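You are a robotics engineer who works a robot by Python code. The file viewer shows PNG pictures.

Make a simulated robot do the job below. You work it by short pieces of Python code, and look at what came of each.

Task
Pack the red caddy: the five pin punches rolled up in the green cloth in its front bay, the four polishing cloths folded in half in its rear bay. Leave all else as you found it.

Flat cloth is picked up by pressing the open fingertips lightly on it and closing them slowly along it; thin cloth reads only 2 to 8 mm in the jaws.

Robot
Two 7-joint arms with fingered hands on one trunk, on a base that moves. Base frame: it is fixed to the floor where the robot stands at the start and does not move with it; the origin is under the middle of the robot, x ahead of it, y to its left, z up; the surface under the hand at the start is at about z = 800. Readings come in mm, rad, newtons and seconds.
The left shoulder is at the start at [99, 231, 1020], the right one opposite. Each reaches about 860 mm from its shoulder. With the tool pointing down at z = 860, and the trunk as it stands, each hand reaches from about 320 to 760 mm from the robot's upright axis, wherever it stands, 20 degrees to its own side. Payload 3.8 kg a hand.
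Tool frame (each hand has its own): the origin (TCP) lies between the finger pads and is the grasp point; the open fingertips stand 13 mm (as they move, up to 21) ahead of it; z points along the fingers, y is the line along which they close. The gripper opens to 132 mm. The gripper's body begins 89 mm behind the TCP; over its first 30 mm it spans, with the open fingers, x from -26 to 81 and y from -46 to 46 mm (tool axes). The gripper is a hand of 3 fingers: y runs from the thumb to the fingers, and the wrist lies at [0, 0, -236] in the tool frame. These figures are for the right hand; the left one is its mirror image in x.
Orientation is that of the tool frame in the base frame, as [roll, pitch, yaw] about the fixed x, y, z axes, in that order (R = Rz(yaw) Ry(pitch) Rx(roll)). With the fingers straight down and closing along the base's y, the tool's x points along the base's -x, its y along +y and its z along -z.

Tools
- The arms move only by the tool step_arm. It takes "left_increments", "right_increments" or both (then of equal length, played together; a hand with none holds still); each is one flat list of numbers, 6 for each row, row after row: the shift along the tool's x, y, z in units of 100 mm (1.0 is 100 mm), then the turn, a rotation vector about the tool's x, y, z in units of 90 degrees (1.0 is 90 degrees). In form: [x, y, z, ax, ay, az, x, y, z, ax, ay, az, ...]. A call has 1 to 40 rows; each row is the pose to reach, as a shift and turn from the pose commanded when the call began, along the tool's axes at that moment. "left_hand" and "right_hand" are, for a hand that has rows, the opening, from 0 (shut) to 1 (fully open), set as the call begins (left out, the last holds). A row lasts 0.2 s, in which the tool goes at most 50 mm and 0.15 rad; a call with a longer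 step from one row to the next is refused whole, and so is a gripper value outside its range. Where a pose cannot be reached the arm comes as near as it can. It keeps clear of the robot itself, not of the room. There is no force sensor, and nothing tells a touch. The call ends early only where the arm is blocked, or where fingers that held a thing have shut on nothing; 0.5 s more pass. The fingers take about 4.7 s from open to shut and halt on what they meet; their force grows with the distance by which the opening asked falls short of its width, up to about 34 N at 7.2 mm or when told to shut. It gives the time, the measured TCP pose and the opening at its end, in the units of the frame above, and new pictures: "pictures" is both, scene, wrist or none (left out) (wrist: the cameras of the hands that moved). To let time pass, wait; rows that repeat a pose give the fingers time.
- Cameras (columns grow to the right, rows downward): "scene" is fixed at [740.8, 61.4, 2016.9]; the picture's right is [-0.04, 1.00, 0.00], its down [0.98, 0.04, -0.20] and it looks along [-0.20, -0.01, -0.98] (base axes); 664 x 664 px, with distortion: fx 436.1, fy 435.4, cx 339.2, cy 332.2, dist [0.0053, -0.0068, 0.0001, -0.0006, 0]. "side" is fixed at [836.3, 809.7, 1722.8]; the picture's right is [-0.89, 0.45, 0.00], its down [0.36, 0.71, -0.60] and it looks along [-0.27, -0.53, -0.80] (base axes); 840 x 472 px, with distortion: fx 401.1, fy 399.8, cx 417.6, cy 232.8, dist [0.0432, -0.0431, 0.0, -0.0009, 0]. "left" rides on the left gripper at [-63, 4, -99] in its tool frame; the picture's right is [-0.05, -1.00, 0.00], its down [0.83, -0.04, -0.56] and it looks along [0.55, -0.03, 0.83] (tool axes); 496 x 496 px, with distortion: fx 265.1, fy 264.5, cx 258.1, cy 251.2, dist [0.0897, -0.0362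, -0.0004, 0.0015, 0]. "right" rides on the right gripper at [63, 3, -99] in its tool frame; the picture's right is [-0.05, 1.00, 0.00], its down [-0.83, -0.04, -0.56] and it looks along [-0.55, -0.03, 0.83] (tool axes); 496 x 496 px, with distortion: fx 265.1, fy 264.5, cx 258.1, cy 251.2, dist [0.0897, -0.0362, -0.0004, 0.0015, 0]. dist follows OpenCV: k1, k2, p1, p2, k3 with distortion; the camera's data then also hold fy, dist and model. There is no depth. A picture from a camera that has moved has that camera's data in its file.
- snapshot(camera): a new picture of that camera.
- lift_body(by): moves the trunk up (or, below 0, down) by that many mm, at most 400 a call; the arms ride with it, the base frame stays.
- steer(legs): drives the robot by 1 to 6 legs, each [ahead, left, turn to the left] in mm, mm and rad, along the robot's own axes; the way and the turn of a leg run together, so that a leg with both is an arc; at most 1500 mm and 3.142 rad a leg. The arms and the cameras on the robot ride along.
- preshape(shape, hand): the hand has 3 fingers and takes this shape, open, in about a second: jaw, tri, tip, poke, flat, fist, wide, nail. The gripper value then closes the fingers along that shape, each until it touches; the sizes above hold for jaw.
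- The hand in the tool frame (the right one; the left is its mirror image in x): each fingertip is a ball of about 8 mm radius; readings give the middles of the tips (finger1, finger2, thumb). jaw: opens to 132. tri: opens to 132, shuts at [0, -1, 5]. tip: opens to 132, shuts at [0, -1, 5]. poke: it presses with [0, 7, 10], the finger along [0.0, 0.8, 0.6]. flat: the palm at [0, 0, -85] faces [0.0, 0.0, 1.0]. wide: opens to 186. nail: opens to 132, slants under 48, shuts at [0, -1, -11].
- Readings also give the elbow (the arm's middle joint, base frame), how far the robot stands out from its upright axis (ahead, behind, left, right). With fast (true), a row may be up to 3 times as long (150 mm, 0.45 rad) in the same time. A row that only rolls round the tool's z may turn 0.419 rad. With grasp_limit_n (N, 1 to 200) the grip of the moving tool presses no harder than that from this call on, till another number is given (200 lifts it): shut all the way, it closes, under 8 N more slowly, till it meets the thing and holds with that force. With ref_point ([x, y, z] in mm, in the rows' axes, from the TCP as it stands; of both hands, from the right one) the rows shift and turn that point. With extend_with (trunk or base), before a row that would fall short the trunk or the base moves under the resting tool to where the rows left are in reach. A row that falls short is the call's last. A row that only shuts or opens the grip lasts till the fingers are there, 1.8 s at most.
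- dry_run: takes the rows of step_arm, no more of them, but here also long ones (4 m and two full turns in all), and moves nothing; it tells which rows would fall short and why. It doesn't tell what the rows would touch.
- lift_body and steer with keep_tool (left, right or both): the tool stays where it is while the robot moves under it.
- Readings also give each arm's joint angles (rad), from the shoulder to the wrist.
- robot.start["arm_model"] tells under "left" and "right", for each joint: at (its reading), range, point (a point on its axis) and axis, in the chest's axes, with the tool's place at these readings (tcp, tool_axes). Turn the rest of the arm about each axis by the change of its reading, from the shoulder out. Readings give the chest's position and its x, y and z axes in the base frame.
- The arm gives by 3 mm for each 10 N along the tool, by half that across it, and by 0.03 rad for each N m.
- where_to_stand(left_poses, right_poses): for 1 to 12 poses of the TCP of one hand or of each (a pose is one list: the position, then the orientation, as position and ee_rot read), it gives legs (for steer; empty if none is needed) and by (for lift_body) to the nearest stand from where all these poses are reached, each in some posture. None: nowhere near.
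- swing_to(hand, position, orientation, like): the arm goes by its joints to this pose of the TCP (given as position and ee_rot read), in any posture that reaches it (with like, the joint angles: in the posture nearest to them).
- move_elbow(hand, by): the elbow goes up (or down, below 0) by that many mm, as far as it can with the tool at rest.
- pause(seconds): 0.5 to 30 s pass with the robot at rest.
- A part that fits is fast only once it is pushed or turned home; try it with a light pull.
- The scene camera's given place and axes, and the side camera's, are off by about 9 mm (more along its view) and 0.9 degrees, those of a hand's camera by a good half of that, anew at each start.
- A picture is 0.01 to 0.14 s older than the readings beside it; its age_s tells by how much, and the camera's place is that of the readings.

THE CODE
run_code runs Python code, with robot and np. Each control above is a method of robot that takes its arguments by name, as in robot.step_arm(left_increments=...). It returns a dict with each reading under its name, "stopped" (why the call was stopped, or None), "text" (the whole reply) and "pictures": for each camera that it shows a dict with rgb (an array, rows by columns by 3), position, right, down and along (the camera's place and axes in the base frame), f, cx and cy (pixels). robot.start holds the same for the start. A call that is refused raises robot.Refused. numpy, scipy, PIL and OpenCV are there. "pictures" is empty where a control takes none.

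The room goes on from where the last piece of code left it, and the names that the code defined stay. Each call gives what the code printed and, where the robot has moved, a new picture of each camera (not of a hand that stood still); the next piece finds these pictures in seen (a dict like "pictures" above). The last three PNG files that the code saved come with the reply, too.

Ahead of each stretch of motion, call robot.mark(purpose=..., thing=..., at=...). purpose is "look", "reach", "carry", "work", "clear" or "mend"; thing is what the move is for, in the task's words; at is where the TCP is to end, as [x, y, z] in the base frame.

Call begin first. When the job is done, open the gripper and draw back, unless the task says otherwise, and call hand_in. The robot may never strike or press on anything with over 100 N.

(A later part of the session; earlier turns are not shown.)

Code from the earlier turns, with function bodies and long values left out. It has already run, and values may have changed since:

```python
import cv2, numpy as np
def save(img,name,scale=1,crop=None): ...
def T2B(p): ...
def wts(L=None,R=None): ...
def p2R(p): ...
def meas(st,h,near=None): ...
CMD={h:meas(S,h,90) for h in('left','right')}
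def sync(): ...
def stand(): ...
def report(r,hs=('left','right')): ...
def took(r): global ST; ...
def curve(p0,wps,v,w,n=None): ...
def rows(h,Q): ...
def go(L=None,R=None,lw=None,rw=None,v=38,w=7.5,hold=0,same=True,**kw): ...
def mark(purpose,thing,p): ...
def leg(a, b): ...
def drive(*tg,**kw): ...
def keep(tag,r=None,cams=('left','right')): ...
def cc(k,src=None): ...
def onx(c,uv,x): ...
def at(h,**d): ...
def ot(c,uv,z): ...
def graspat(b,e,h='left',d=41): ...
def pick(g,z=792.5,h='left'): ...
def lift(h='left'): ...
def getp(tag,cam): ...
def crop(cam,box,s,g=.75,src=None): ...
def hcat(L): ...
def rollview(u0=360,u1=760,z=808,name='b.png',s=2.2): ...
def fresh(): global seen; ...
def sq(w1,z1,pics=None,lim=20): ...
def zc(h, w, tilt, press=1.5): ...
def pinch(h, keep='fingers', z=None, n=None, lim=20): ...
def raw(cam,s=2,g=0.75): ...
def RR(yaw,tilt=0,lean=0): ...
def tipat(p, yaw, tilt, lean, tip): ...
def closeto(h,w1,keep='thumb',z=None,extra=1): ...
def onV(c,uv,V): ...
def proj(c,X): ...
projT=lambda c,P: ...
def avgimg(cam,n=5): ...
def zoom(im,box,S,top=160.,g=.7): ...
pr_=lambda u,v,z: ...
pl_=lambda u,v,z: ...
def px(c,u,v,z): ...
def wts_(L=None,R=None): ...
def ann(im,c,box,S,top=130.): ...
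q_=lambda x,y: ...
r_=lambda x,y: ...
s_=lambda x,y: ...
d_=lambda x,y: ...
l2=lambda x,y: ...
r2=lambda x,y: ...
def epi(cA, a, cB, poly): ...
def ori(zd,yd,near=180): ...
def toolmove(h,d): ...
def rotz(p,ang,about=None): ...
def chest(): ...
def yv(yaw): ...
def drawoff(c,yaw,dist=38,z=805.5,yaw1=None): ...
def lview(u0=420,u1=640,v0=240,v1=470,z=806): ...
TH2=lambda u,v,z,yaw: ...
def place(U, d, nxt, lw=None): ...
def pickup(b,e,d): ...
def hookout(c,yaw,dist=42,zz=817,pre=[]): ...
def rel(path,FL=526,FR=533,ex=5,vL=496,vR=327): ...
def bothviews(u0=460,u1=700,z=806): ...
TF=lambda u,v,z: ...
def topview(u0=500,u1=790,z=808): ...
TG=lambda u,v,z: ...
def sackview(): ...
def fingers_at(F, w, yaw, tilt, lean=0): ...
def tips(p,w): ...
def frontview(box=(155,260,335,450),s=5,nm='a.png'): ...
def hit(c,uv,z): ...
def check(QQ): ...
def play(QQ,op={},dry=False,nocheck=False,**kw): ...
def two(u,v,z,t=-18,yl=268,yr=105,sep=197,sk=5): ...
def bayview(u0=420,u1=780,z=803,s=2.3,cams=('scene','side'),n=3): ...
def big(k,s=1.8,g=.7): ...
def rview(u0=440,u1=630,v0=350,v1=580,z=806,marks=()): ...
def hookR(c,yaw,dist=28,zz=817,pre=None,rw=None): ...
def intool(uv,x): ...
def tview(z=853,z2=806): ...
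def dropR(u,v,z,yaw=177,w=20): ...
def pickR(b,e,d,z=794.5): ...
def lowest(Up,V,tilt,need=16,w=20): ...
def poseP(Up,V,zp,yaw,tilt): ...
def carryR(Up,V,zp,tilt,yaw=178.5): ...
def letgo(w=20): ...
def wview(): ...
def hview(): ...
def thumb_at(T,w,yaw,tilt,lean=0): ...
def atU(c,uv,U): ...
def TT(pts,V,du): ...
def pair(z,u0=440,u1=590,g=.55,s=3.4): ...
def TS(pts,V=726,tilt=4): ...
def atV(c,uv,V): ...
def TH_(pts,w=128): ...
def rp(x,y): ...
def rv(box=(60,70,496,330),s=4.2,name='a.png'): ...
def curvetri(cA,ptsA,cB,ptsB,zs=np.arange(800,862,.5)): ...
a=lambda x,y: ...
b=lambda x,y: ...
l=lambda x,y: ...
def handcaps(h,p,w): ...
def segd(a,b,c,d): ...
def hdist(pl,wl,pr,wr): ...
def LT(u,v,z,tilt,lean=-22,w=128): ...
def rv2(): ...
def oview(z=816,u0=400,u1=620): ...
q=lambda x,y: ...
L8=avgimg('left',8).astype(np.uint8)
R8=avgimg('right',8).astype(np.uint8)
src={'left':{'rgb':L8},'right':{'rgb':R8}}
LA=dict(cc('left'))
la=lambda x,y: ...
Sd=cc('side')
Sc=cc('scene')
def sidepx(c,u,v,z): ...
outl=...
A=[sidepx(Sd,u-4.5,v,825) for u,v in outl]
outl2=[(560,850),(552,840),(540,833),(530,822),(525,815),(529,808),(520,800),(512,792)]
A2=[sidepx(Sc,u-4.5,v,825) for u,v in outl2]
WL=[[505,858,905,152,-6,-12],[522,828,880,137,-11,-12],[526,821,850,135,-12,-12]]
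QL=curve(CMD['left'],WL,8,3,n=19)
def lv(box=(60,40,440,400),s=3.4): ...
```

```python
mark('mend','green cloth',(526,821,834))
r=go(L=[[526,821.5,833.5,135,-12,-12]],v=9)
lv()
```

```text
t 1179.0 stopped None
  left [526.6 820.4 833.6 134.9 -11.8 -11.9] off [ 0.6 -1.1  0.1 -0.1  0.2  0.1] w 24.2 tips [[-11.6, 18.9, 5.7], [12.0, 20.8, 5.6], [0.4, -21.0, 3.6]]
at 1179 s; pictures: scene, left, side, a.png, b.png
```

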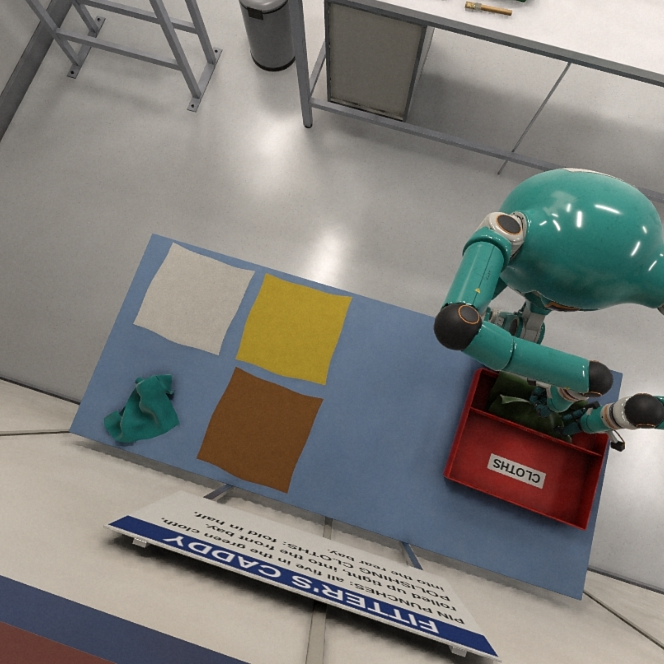

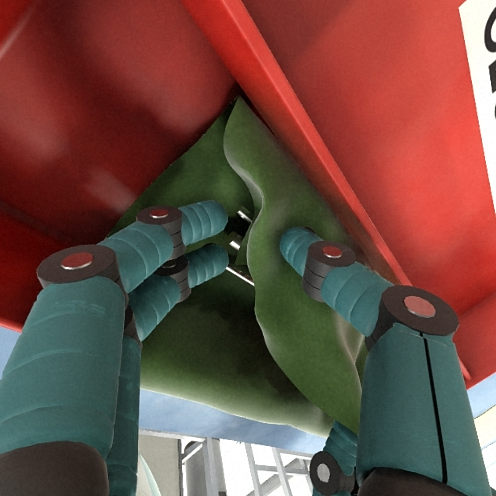

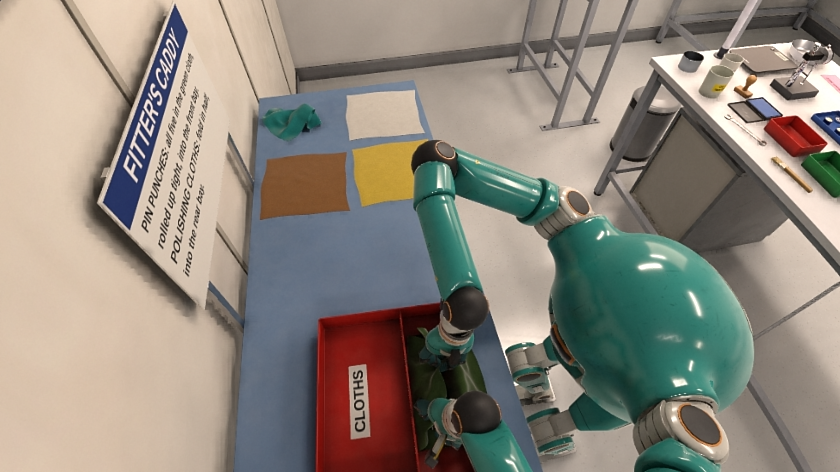

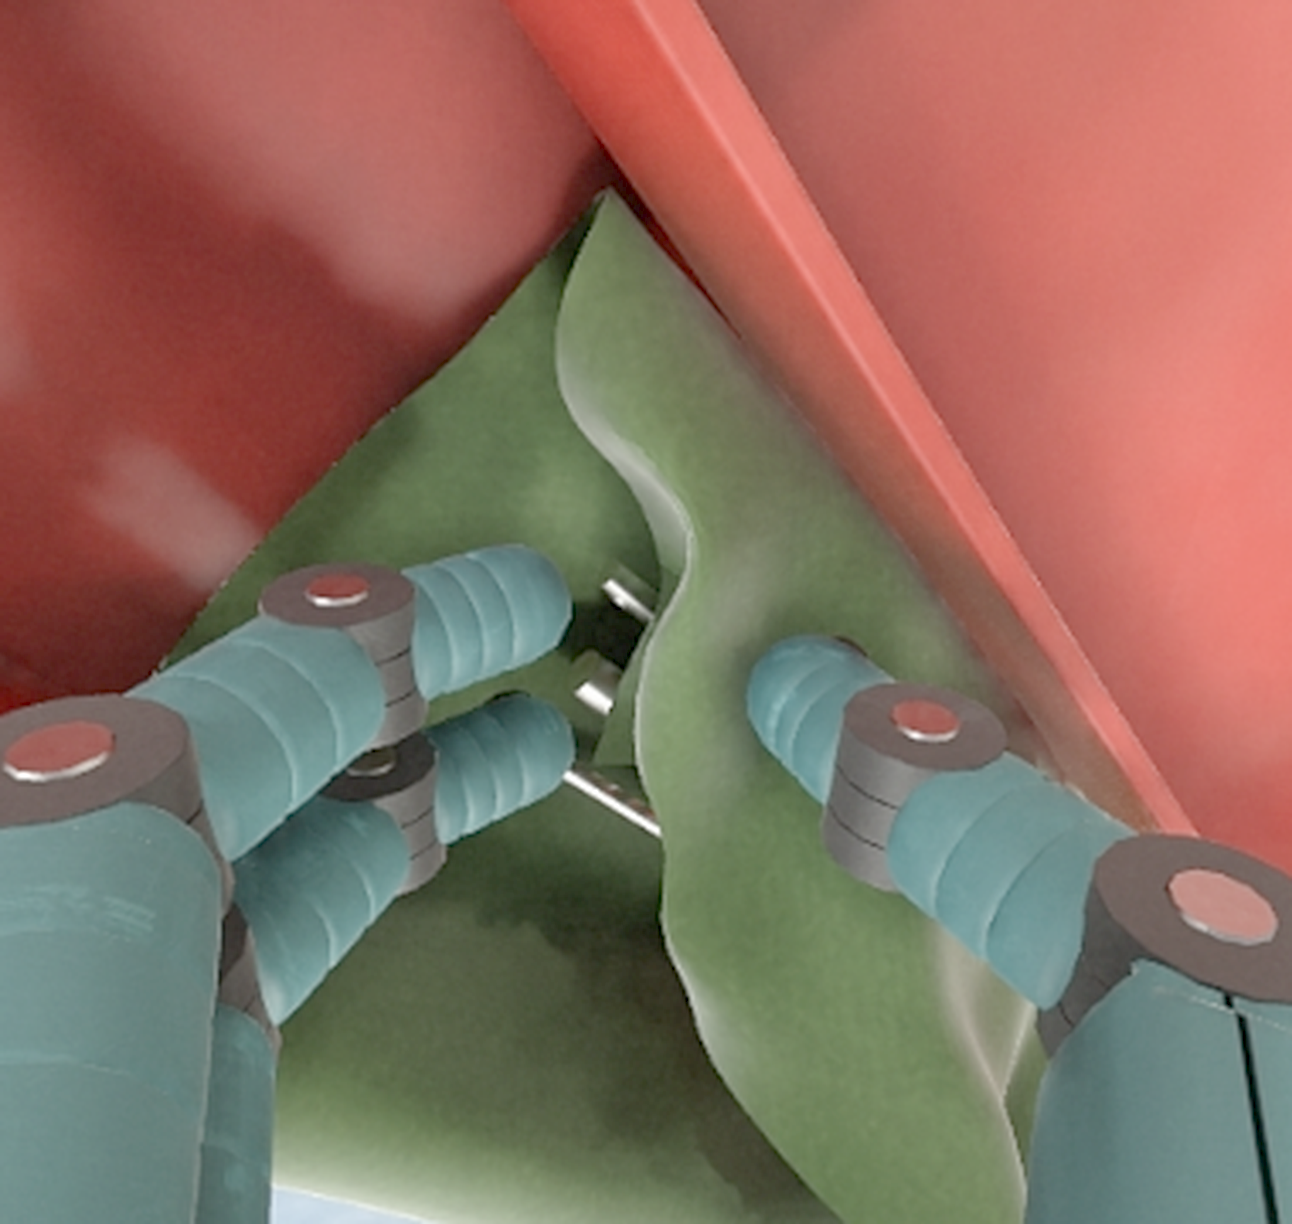

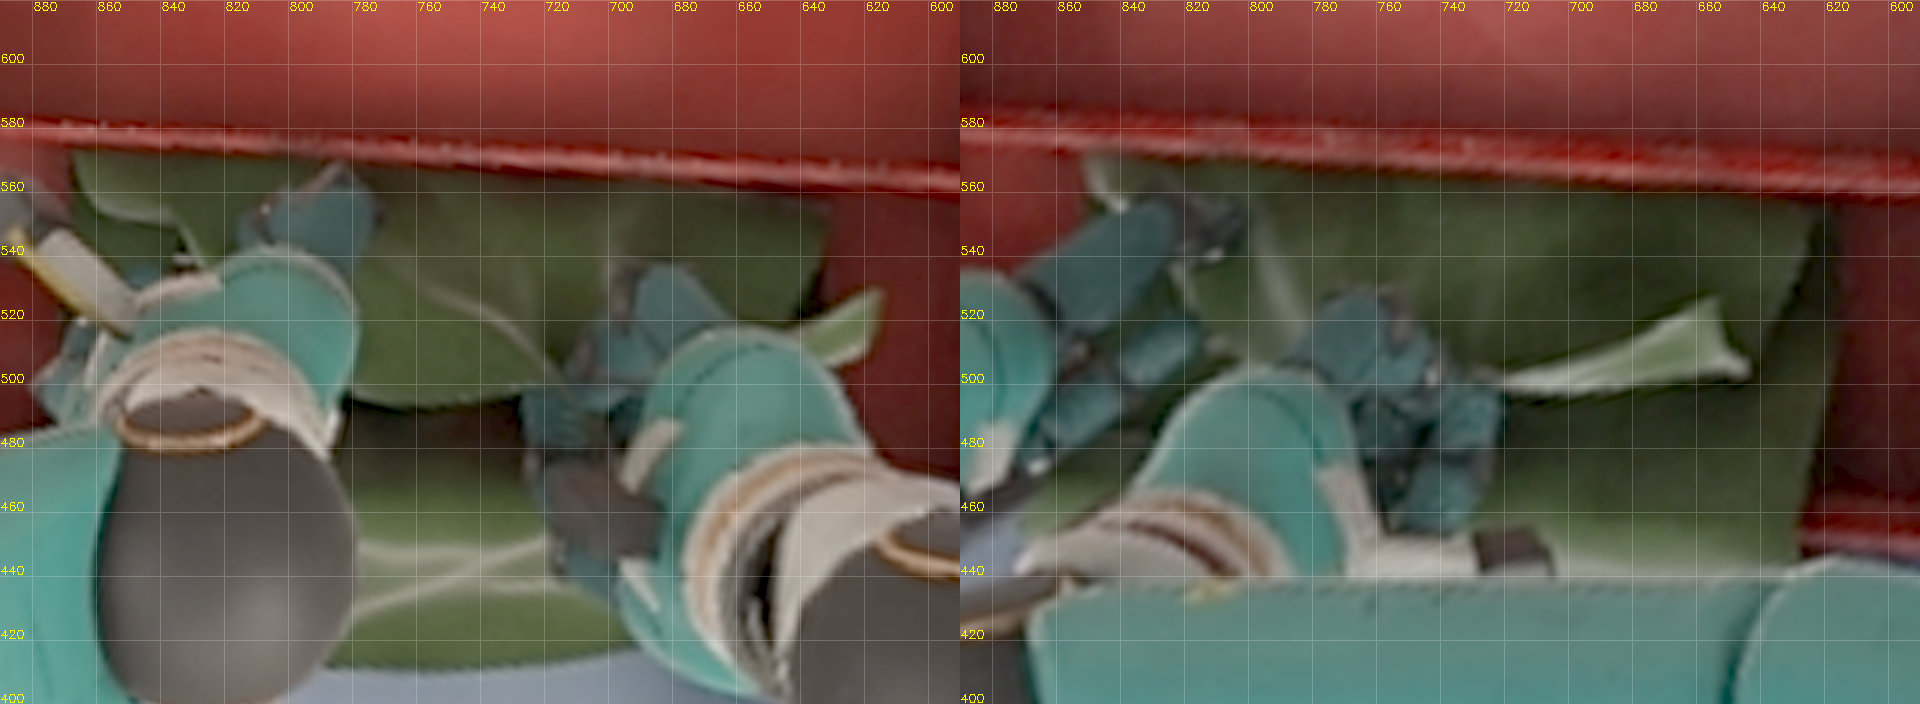

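```python
mark('mend','green cloth',(522,830,856))
Q=np.array([[526+d*.707,821.5-d*.707,z,135,-12,-12] for d,z in [(1.5,832.5),(3,831.5),(4.5,830.5),(6,829.5),(6.5,829),(6.5,829)]])
r=play({'left':Q},{'left':0},grasp_limit_n=20)
r=go(L=[[526,822,845,136,-11,-12],[519,830,858,140,-8,-12]],v=8)
lv()
```

```text
t 1180.7 stopped None
  left [531.1 815.3 829.8 134.9 -11.7 -12. ] off [ 0.5 -1.6  0.8 -0.1  0.3 -0. ] w 0.0 tips [[-12.5, 7.2, 5.6], [11.5, 6.4, 5.6], [0.2, -9.5, 5.5]]
t 1182.8 stopped None
  left [520.2 828.3 858.3 140.   -8.  -11.9] off [ 1.2 -1.7  0.3  0.  -0.   0.1] w 0.0 tips [[-11.5, 5.6, 6.6], [11.5, 6.4, 5.6], [-0.4, -7.0, 4.3]]
at 1183 s; pictures: scene, left, side, a.png, b.png
```

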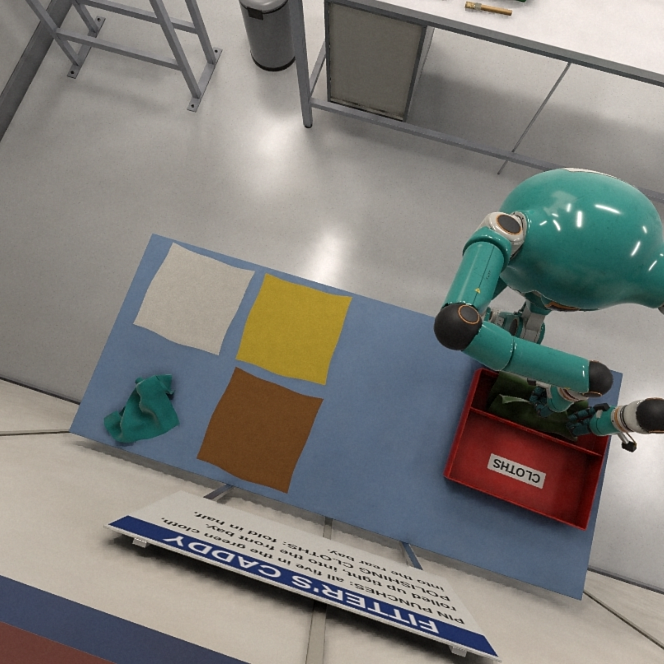

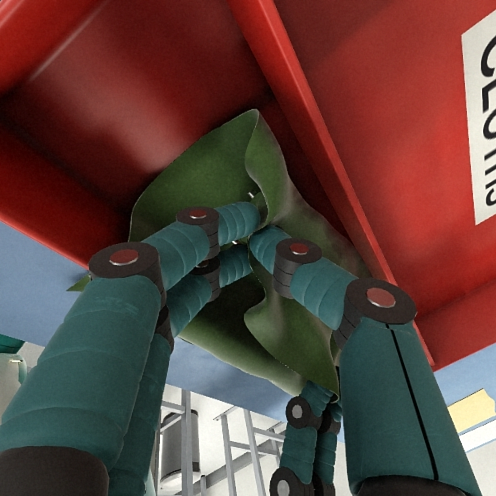

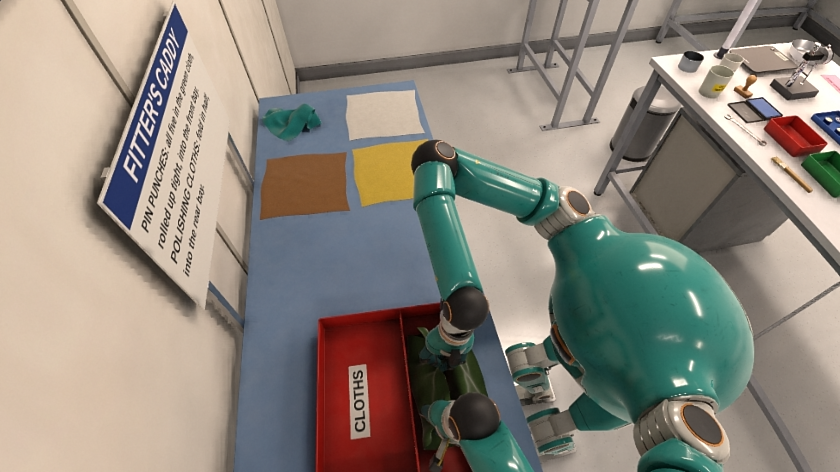

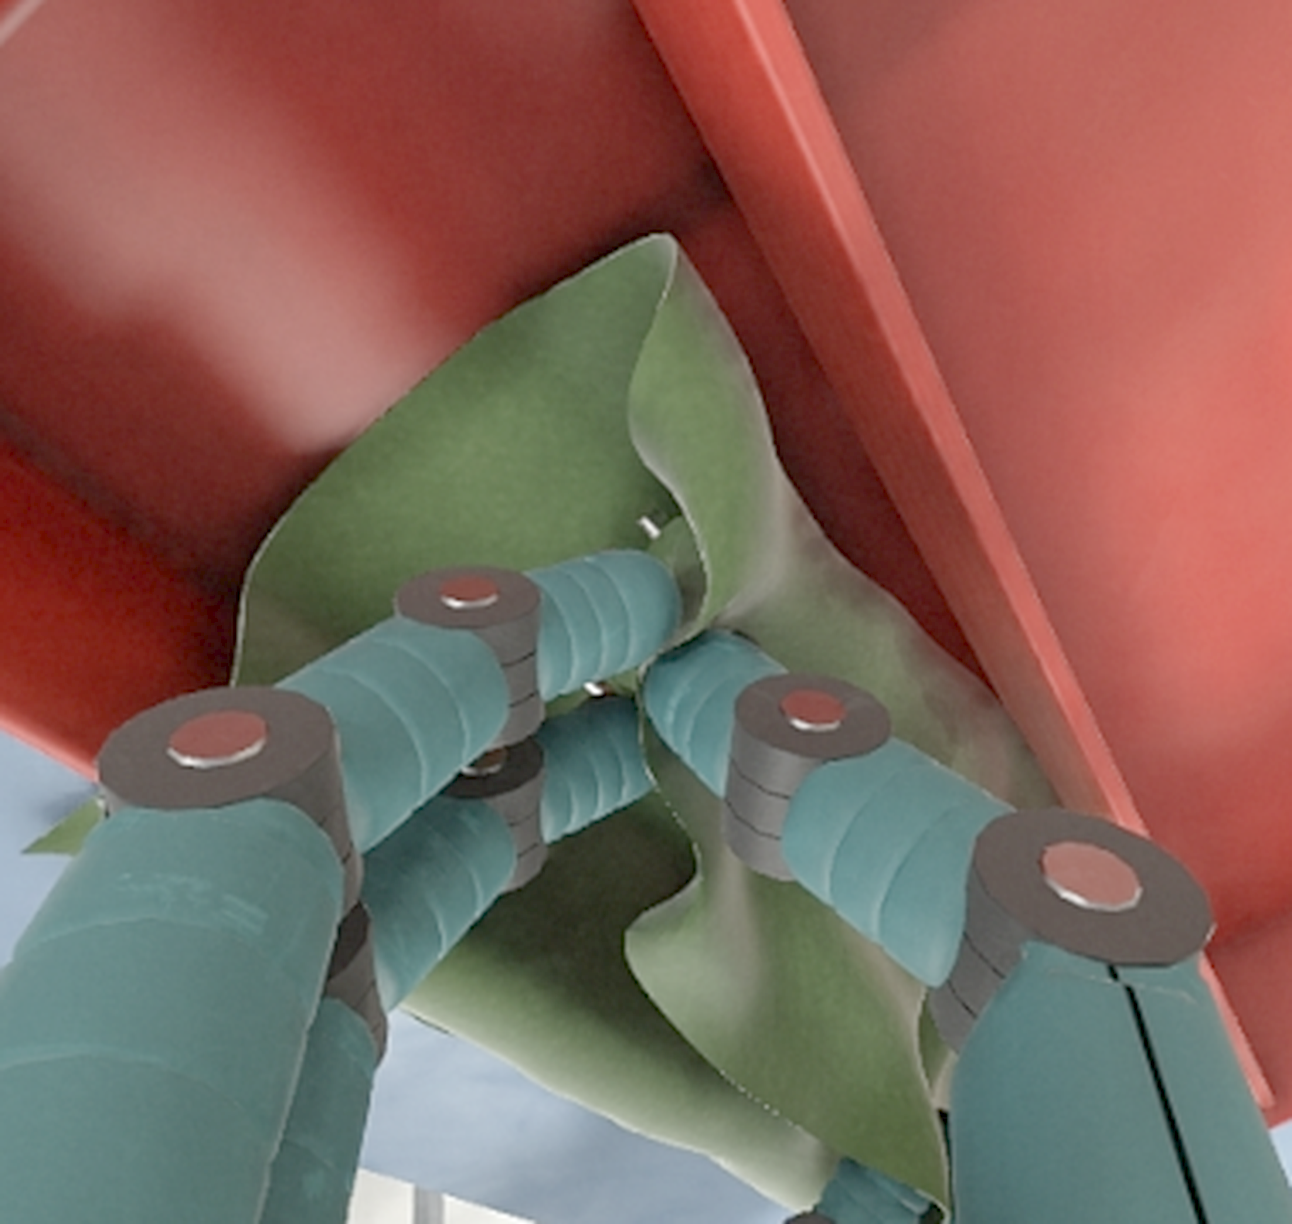

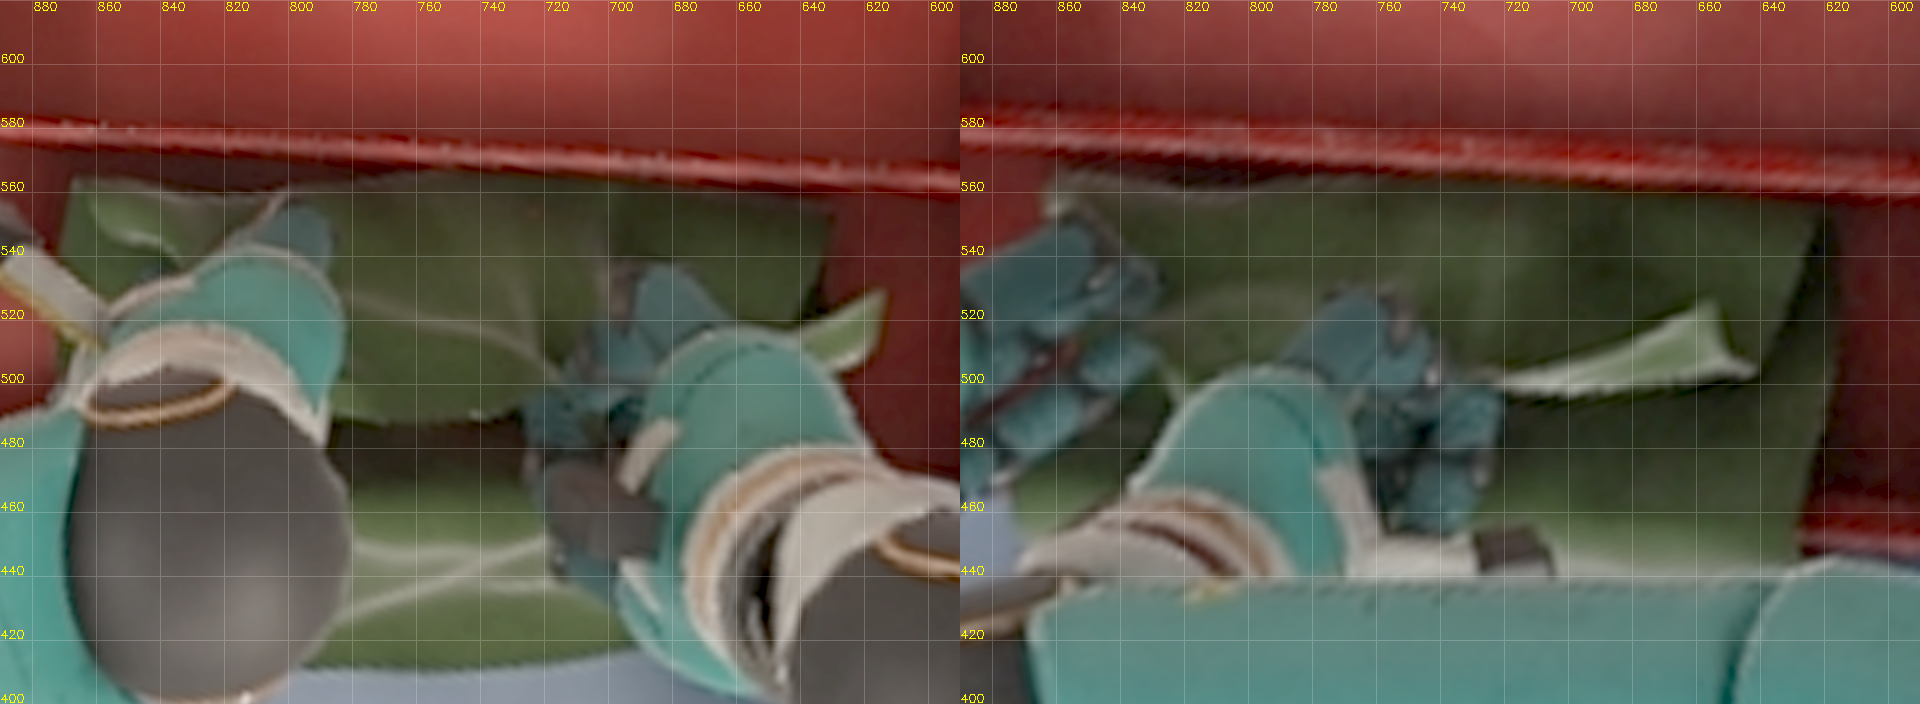

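```python
R8=avgimg('right',8).astype(np.uint8); L8=avgimg('left',8).astype(np.uint8); src={'right':{'rgb':R8},'left':{'rgb':L8}}
save(hcat([crop('right',(190,235,320,345),7.5,g=.55,src=src),crop('left',(200,160,300,290),6.4,g=.55,src=src)]),'a.png')
save(big('right',1.9,.55),'b.png')
```

```text
at 1183 s; pictures: a.png, b.png
```

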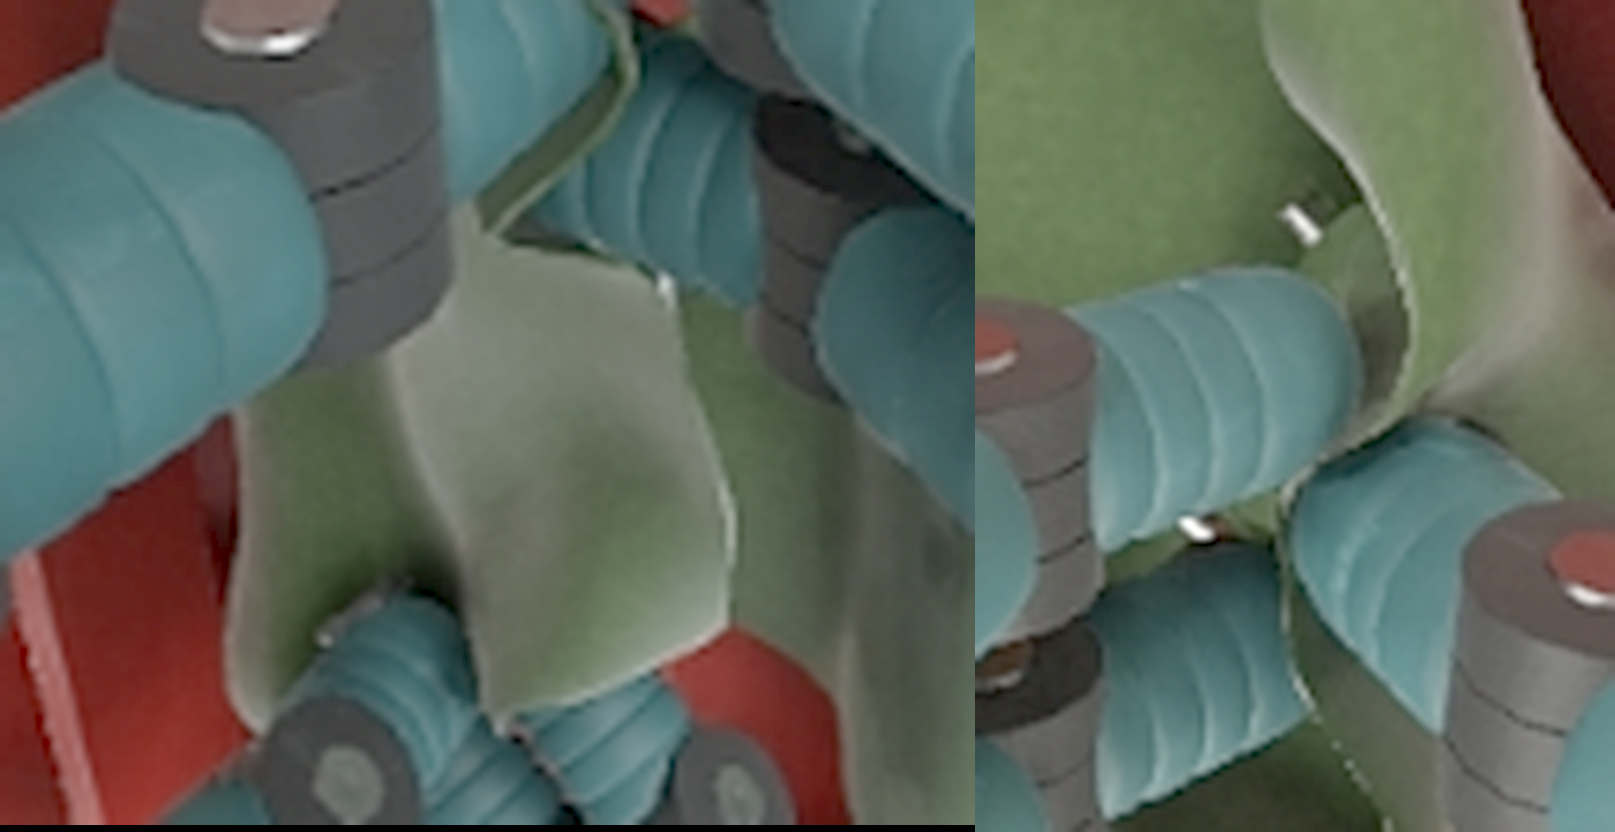

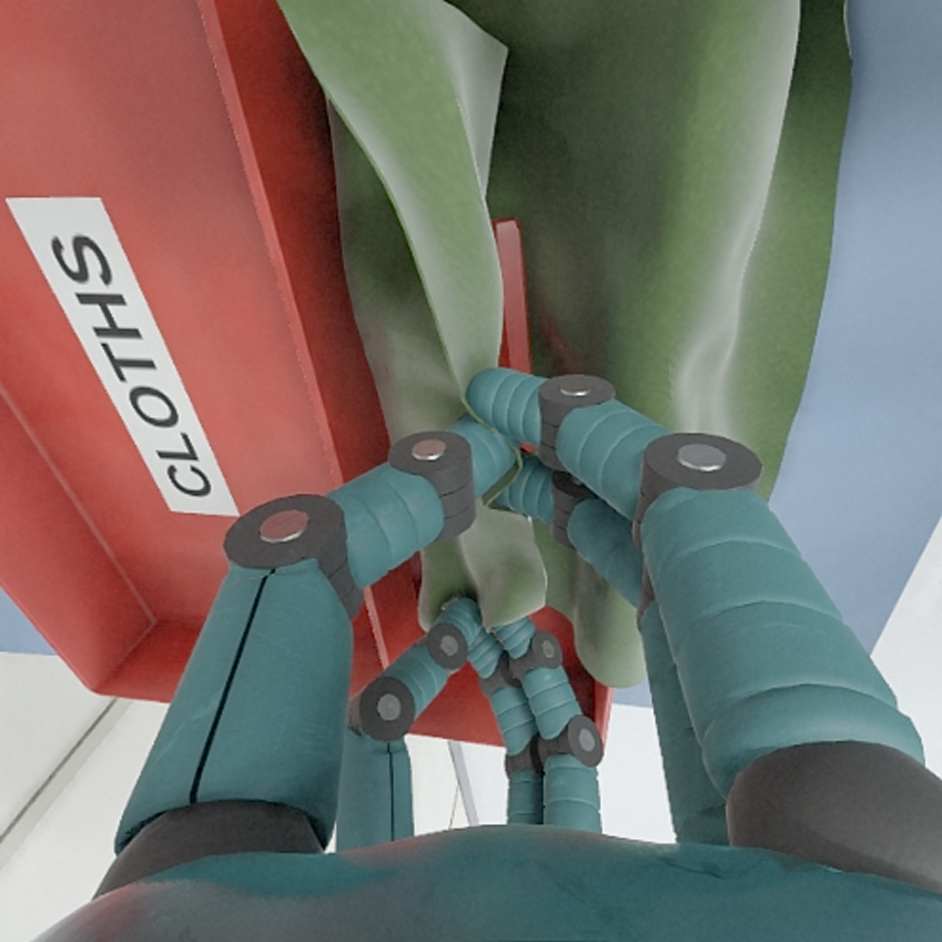

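```python
mark('clear','green cloth',(515,905,905))
r=go(L=[[517,836,860,140,-8,-12],[512,860,880,150,-5,-12],[512,905,905,177,0,-10]],R=[[508,722,893,177,-8,0],[525,724,907,177,-3,0],[535,726,918,177,0,0]],lw=45,v=16,w=6)
mark('work','pin punches',(520,728,955))
r=go(R=[[530,727,938,177,0,0],[520,728,955,177,0,0]],v=7)
wview()
```

```text
t 1184.9 stopped None
  left [512.6 903.3 906.1 177.    0.   -9.9] off [ 0.6 -1.7  1.1 -0.   0.   0.1] w 45.6 tips [[-11.8, 31.1, 5.0], [12.2, 31.3, 5.6], [-0.2, -32.1, 4.6]]
  right [535.9 725.4 917.7 177.1  -0.1  -0. ] off [ 0.9 -0.6 -0.3  0.1 -0.1 -0. ] w 0.0 tips [[12.1, 1.3, 4.9], [-11.9, 3.7, 3.8], [0.0, -2.7, 2.6]]
t 1187.1 stopped None
  right [521.  727.1 954.7 177.1  -0.2  -0. ] off [ 1.  -0.9 -0.3  0.1 -0.2 -0. ] w 0.0 tips [[12.1, 1.3, 4.9], [-11.9, 3.7, 3.8], [0.0, -2.7, 2.6]]
at 1188 s; pictures: scene, right, left, side, a.png, b.png
```

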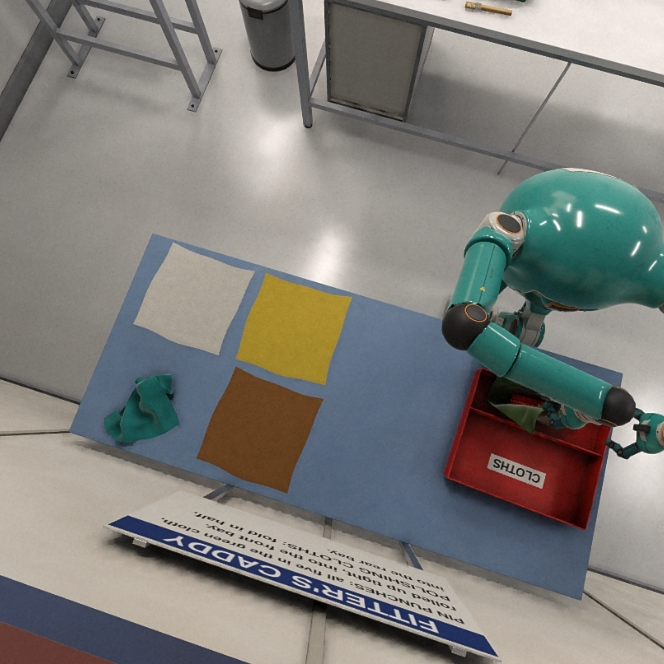

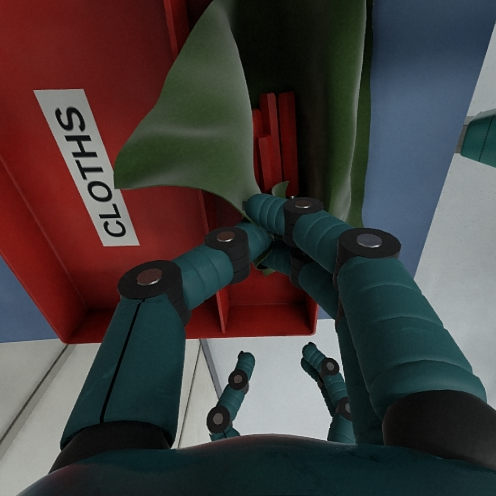

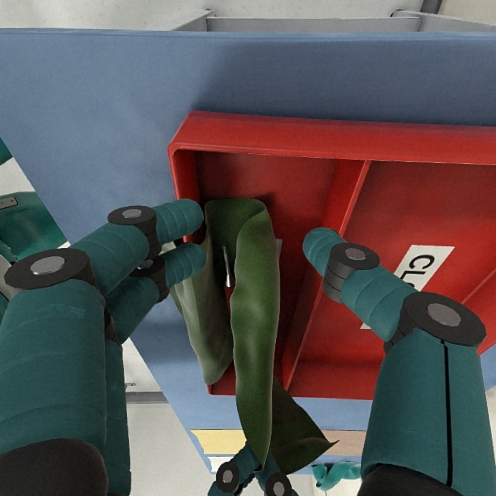

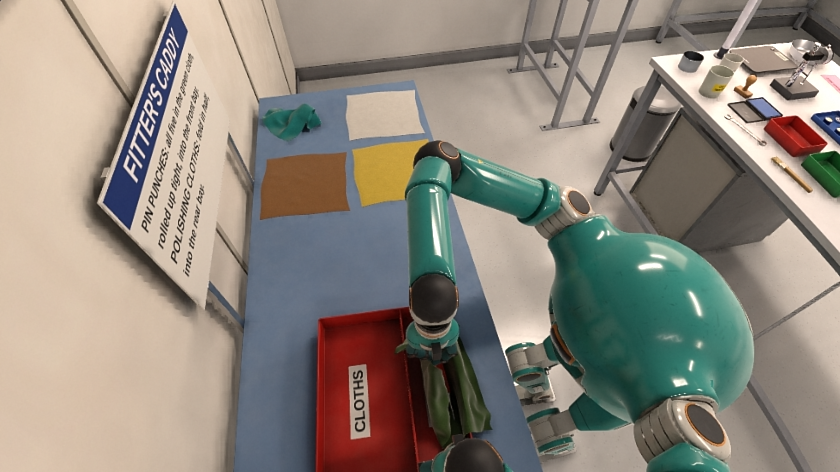

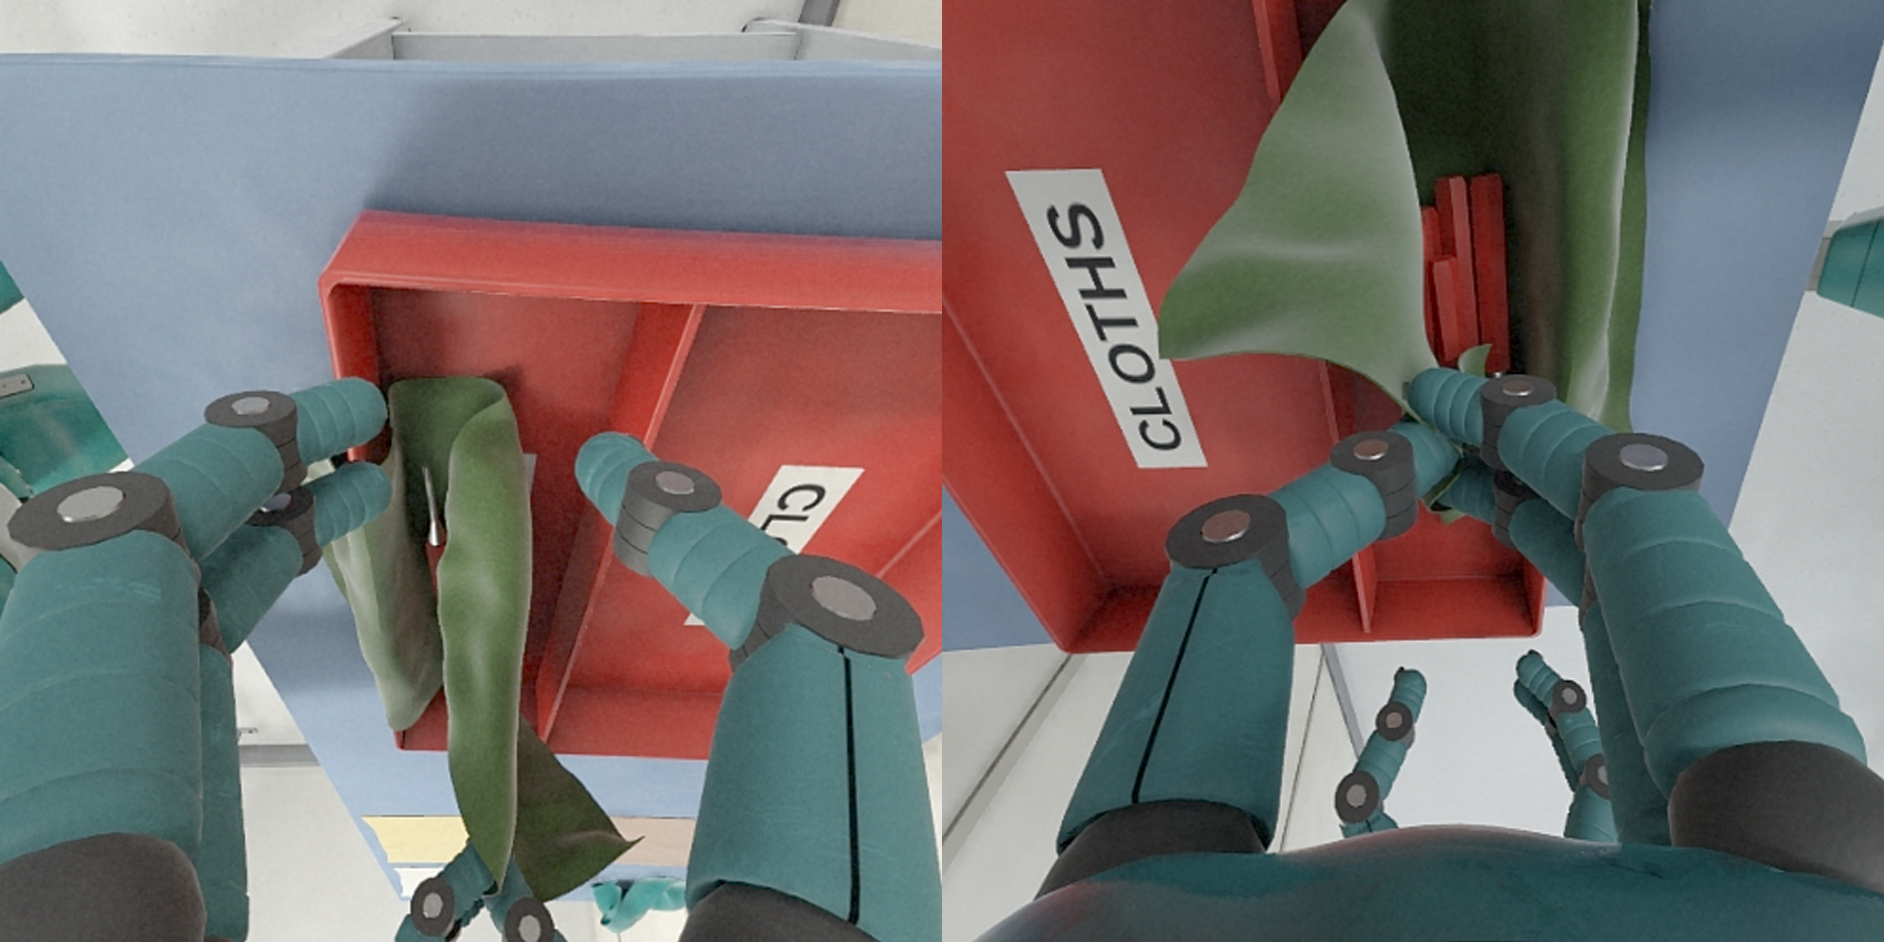

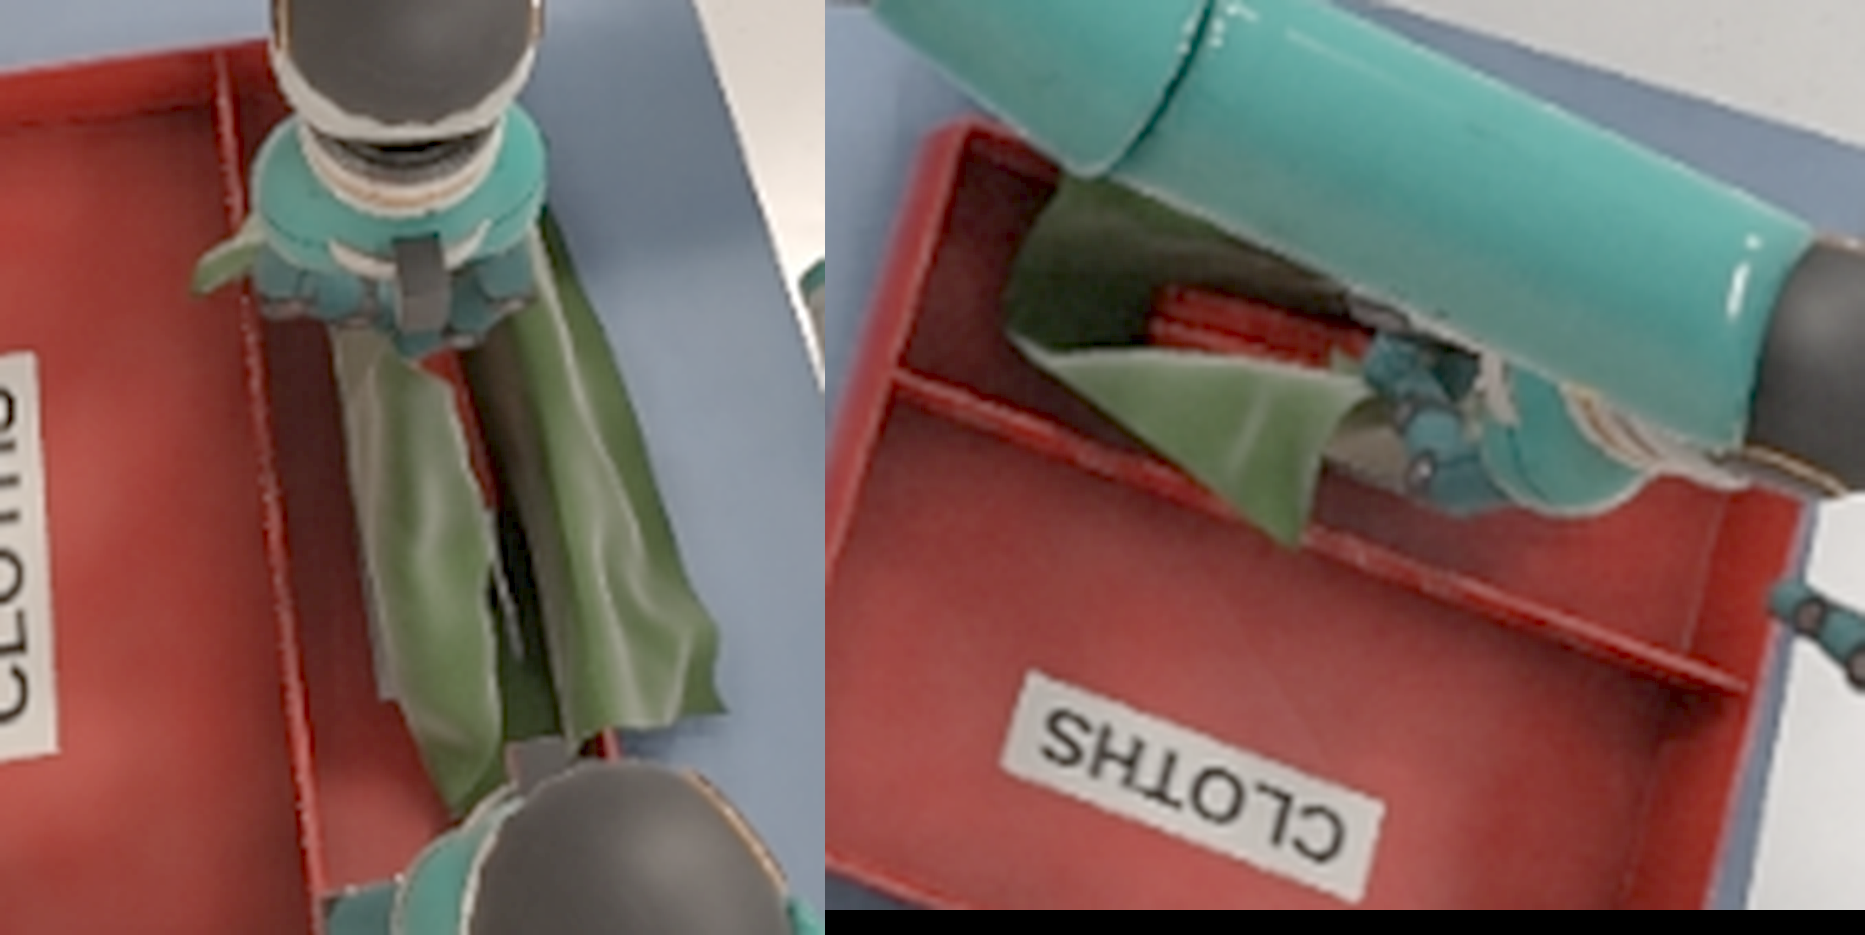

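```python
R_=cc('right')
for p in [(1488,178),(1495,360),(1455,182),(1430,212),(1445,262),(1447,350)]: print(ot(R_,rp(*p),816),ot(R_,rp(*p),828))
print('overhang edge',[ot(R_,rp(*p),815).tolist() for p in [(1650,30),(1645,200),(1632,400)]])
R8=avgimg('right',6).astype(np.uint8)
save(crop('right',(200,40,400,240),5,g=.5,src={'right':{'rgb':R8}}),'a.png'); oview(z=815,u0=380,u1=600)
```

```text
[495.3 682.6 816. ] [496.3 681.7 828. ]
[494.2 759.6 816. ] [495.2 755.  828. ]
[508.8 682.5 816. ] [509.1 681.7 828. ]
[520.  692.1 816. ] [519.8 690.8 828. ]
[515.3 712.  816. ] [515.3 709.7 828. ]
[517.7 752.  816. ] [517.6 747.8 828. ]
overhang edge [[436.8, 644.9, 815.0], [430.6, 697.9, 815.0], [424.0, 789.4, 815.0]]
at 1188 s; pictures: a.png, b.png
```

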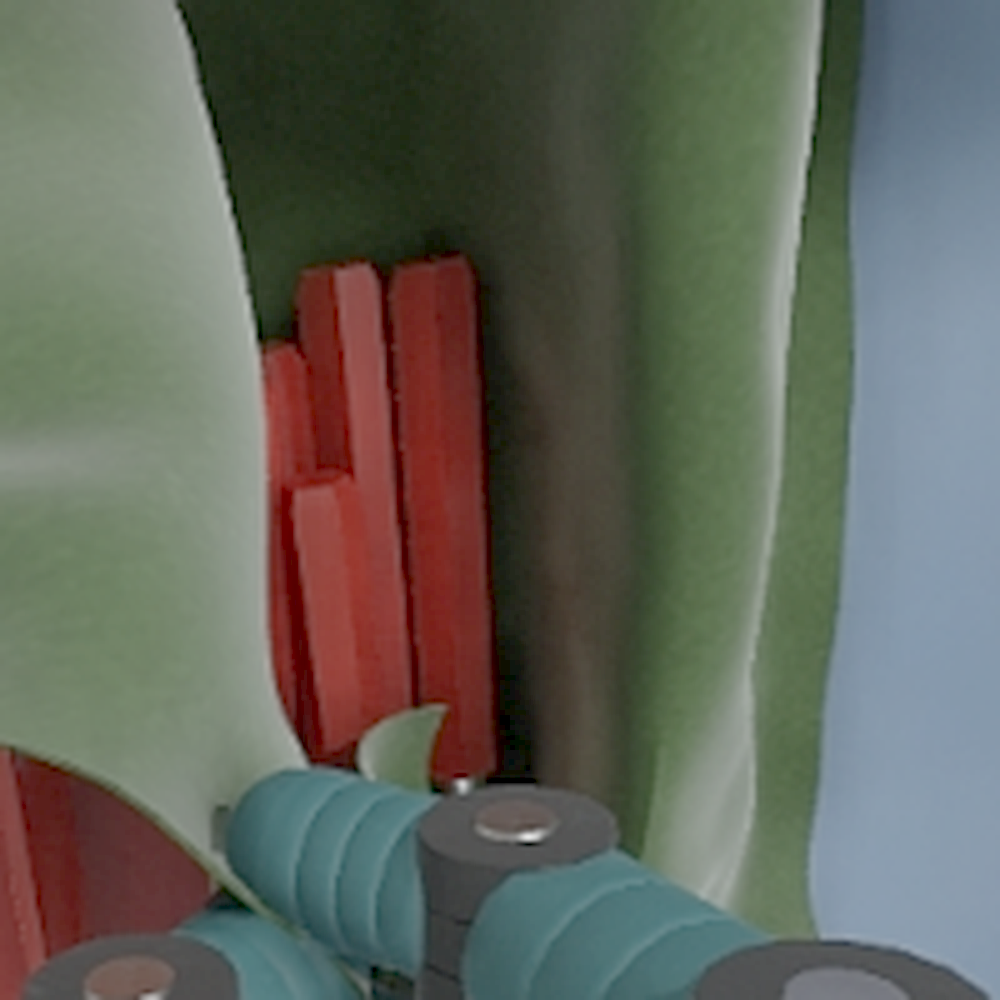

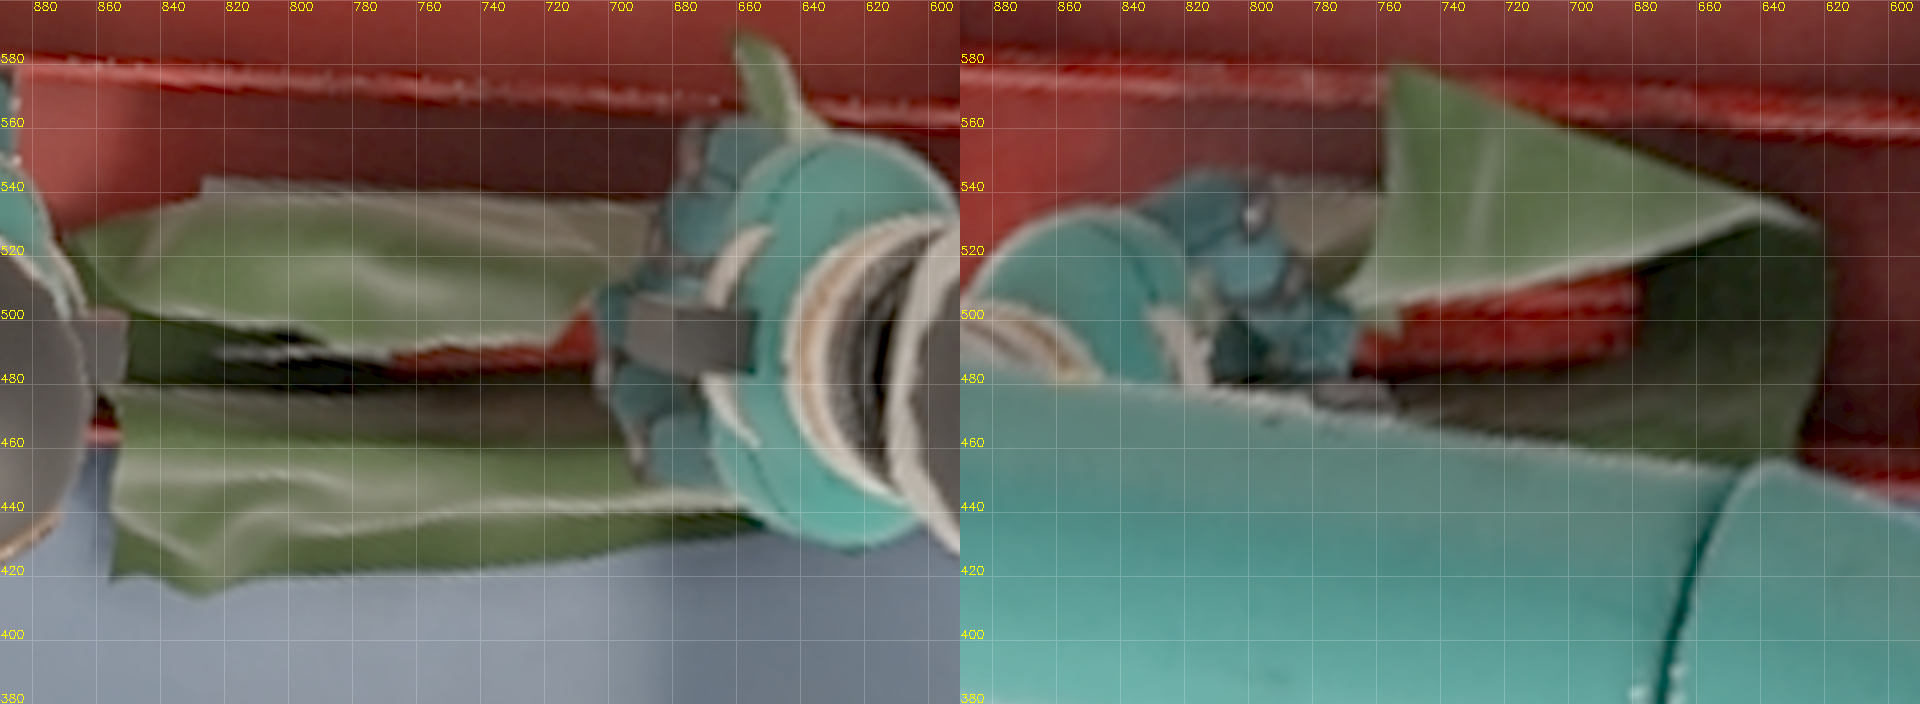

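```python
mark('work','green cloth',(510,714,974))
r=go(R=[[516,720,962,177,0,0],[510,714,974,177,0,0]],v=6)
fresh(); R8=avgimg('right',4).astype(np.uint8); L8=avgimg('left',4).astype(np.uint8); src={'right':{'rgb':R8},'left':{'rgb':L8}}
save(hcat([crop('right',(180,30,400,250),4.4,g=.5,src=src),crop('left',(150,170,330,420),3.87,g=.55,src=src)]),'a.png'); oview(z=815,u0=380,u1=600)
```

```text
t 1189.4 stopped None
  right [510.9 712.  973.5 177.1  -0.1  -0.1] off [ 0.9 -2.  -0.5  0.1 -0.1 -0.1] w 0.0 tips [[12.1, 1.3, 4.9], [-11.9, 3.7, 3.8], [0.0, -2.7, 2.6]]
at 1190 s; pictures: scene, right, side, a.png, b.png
```

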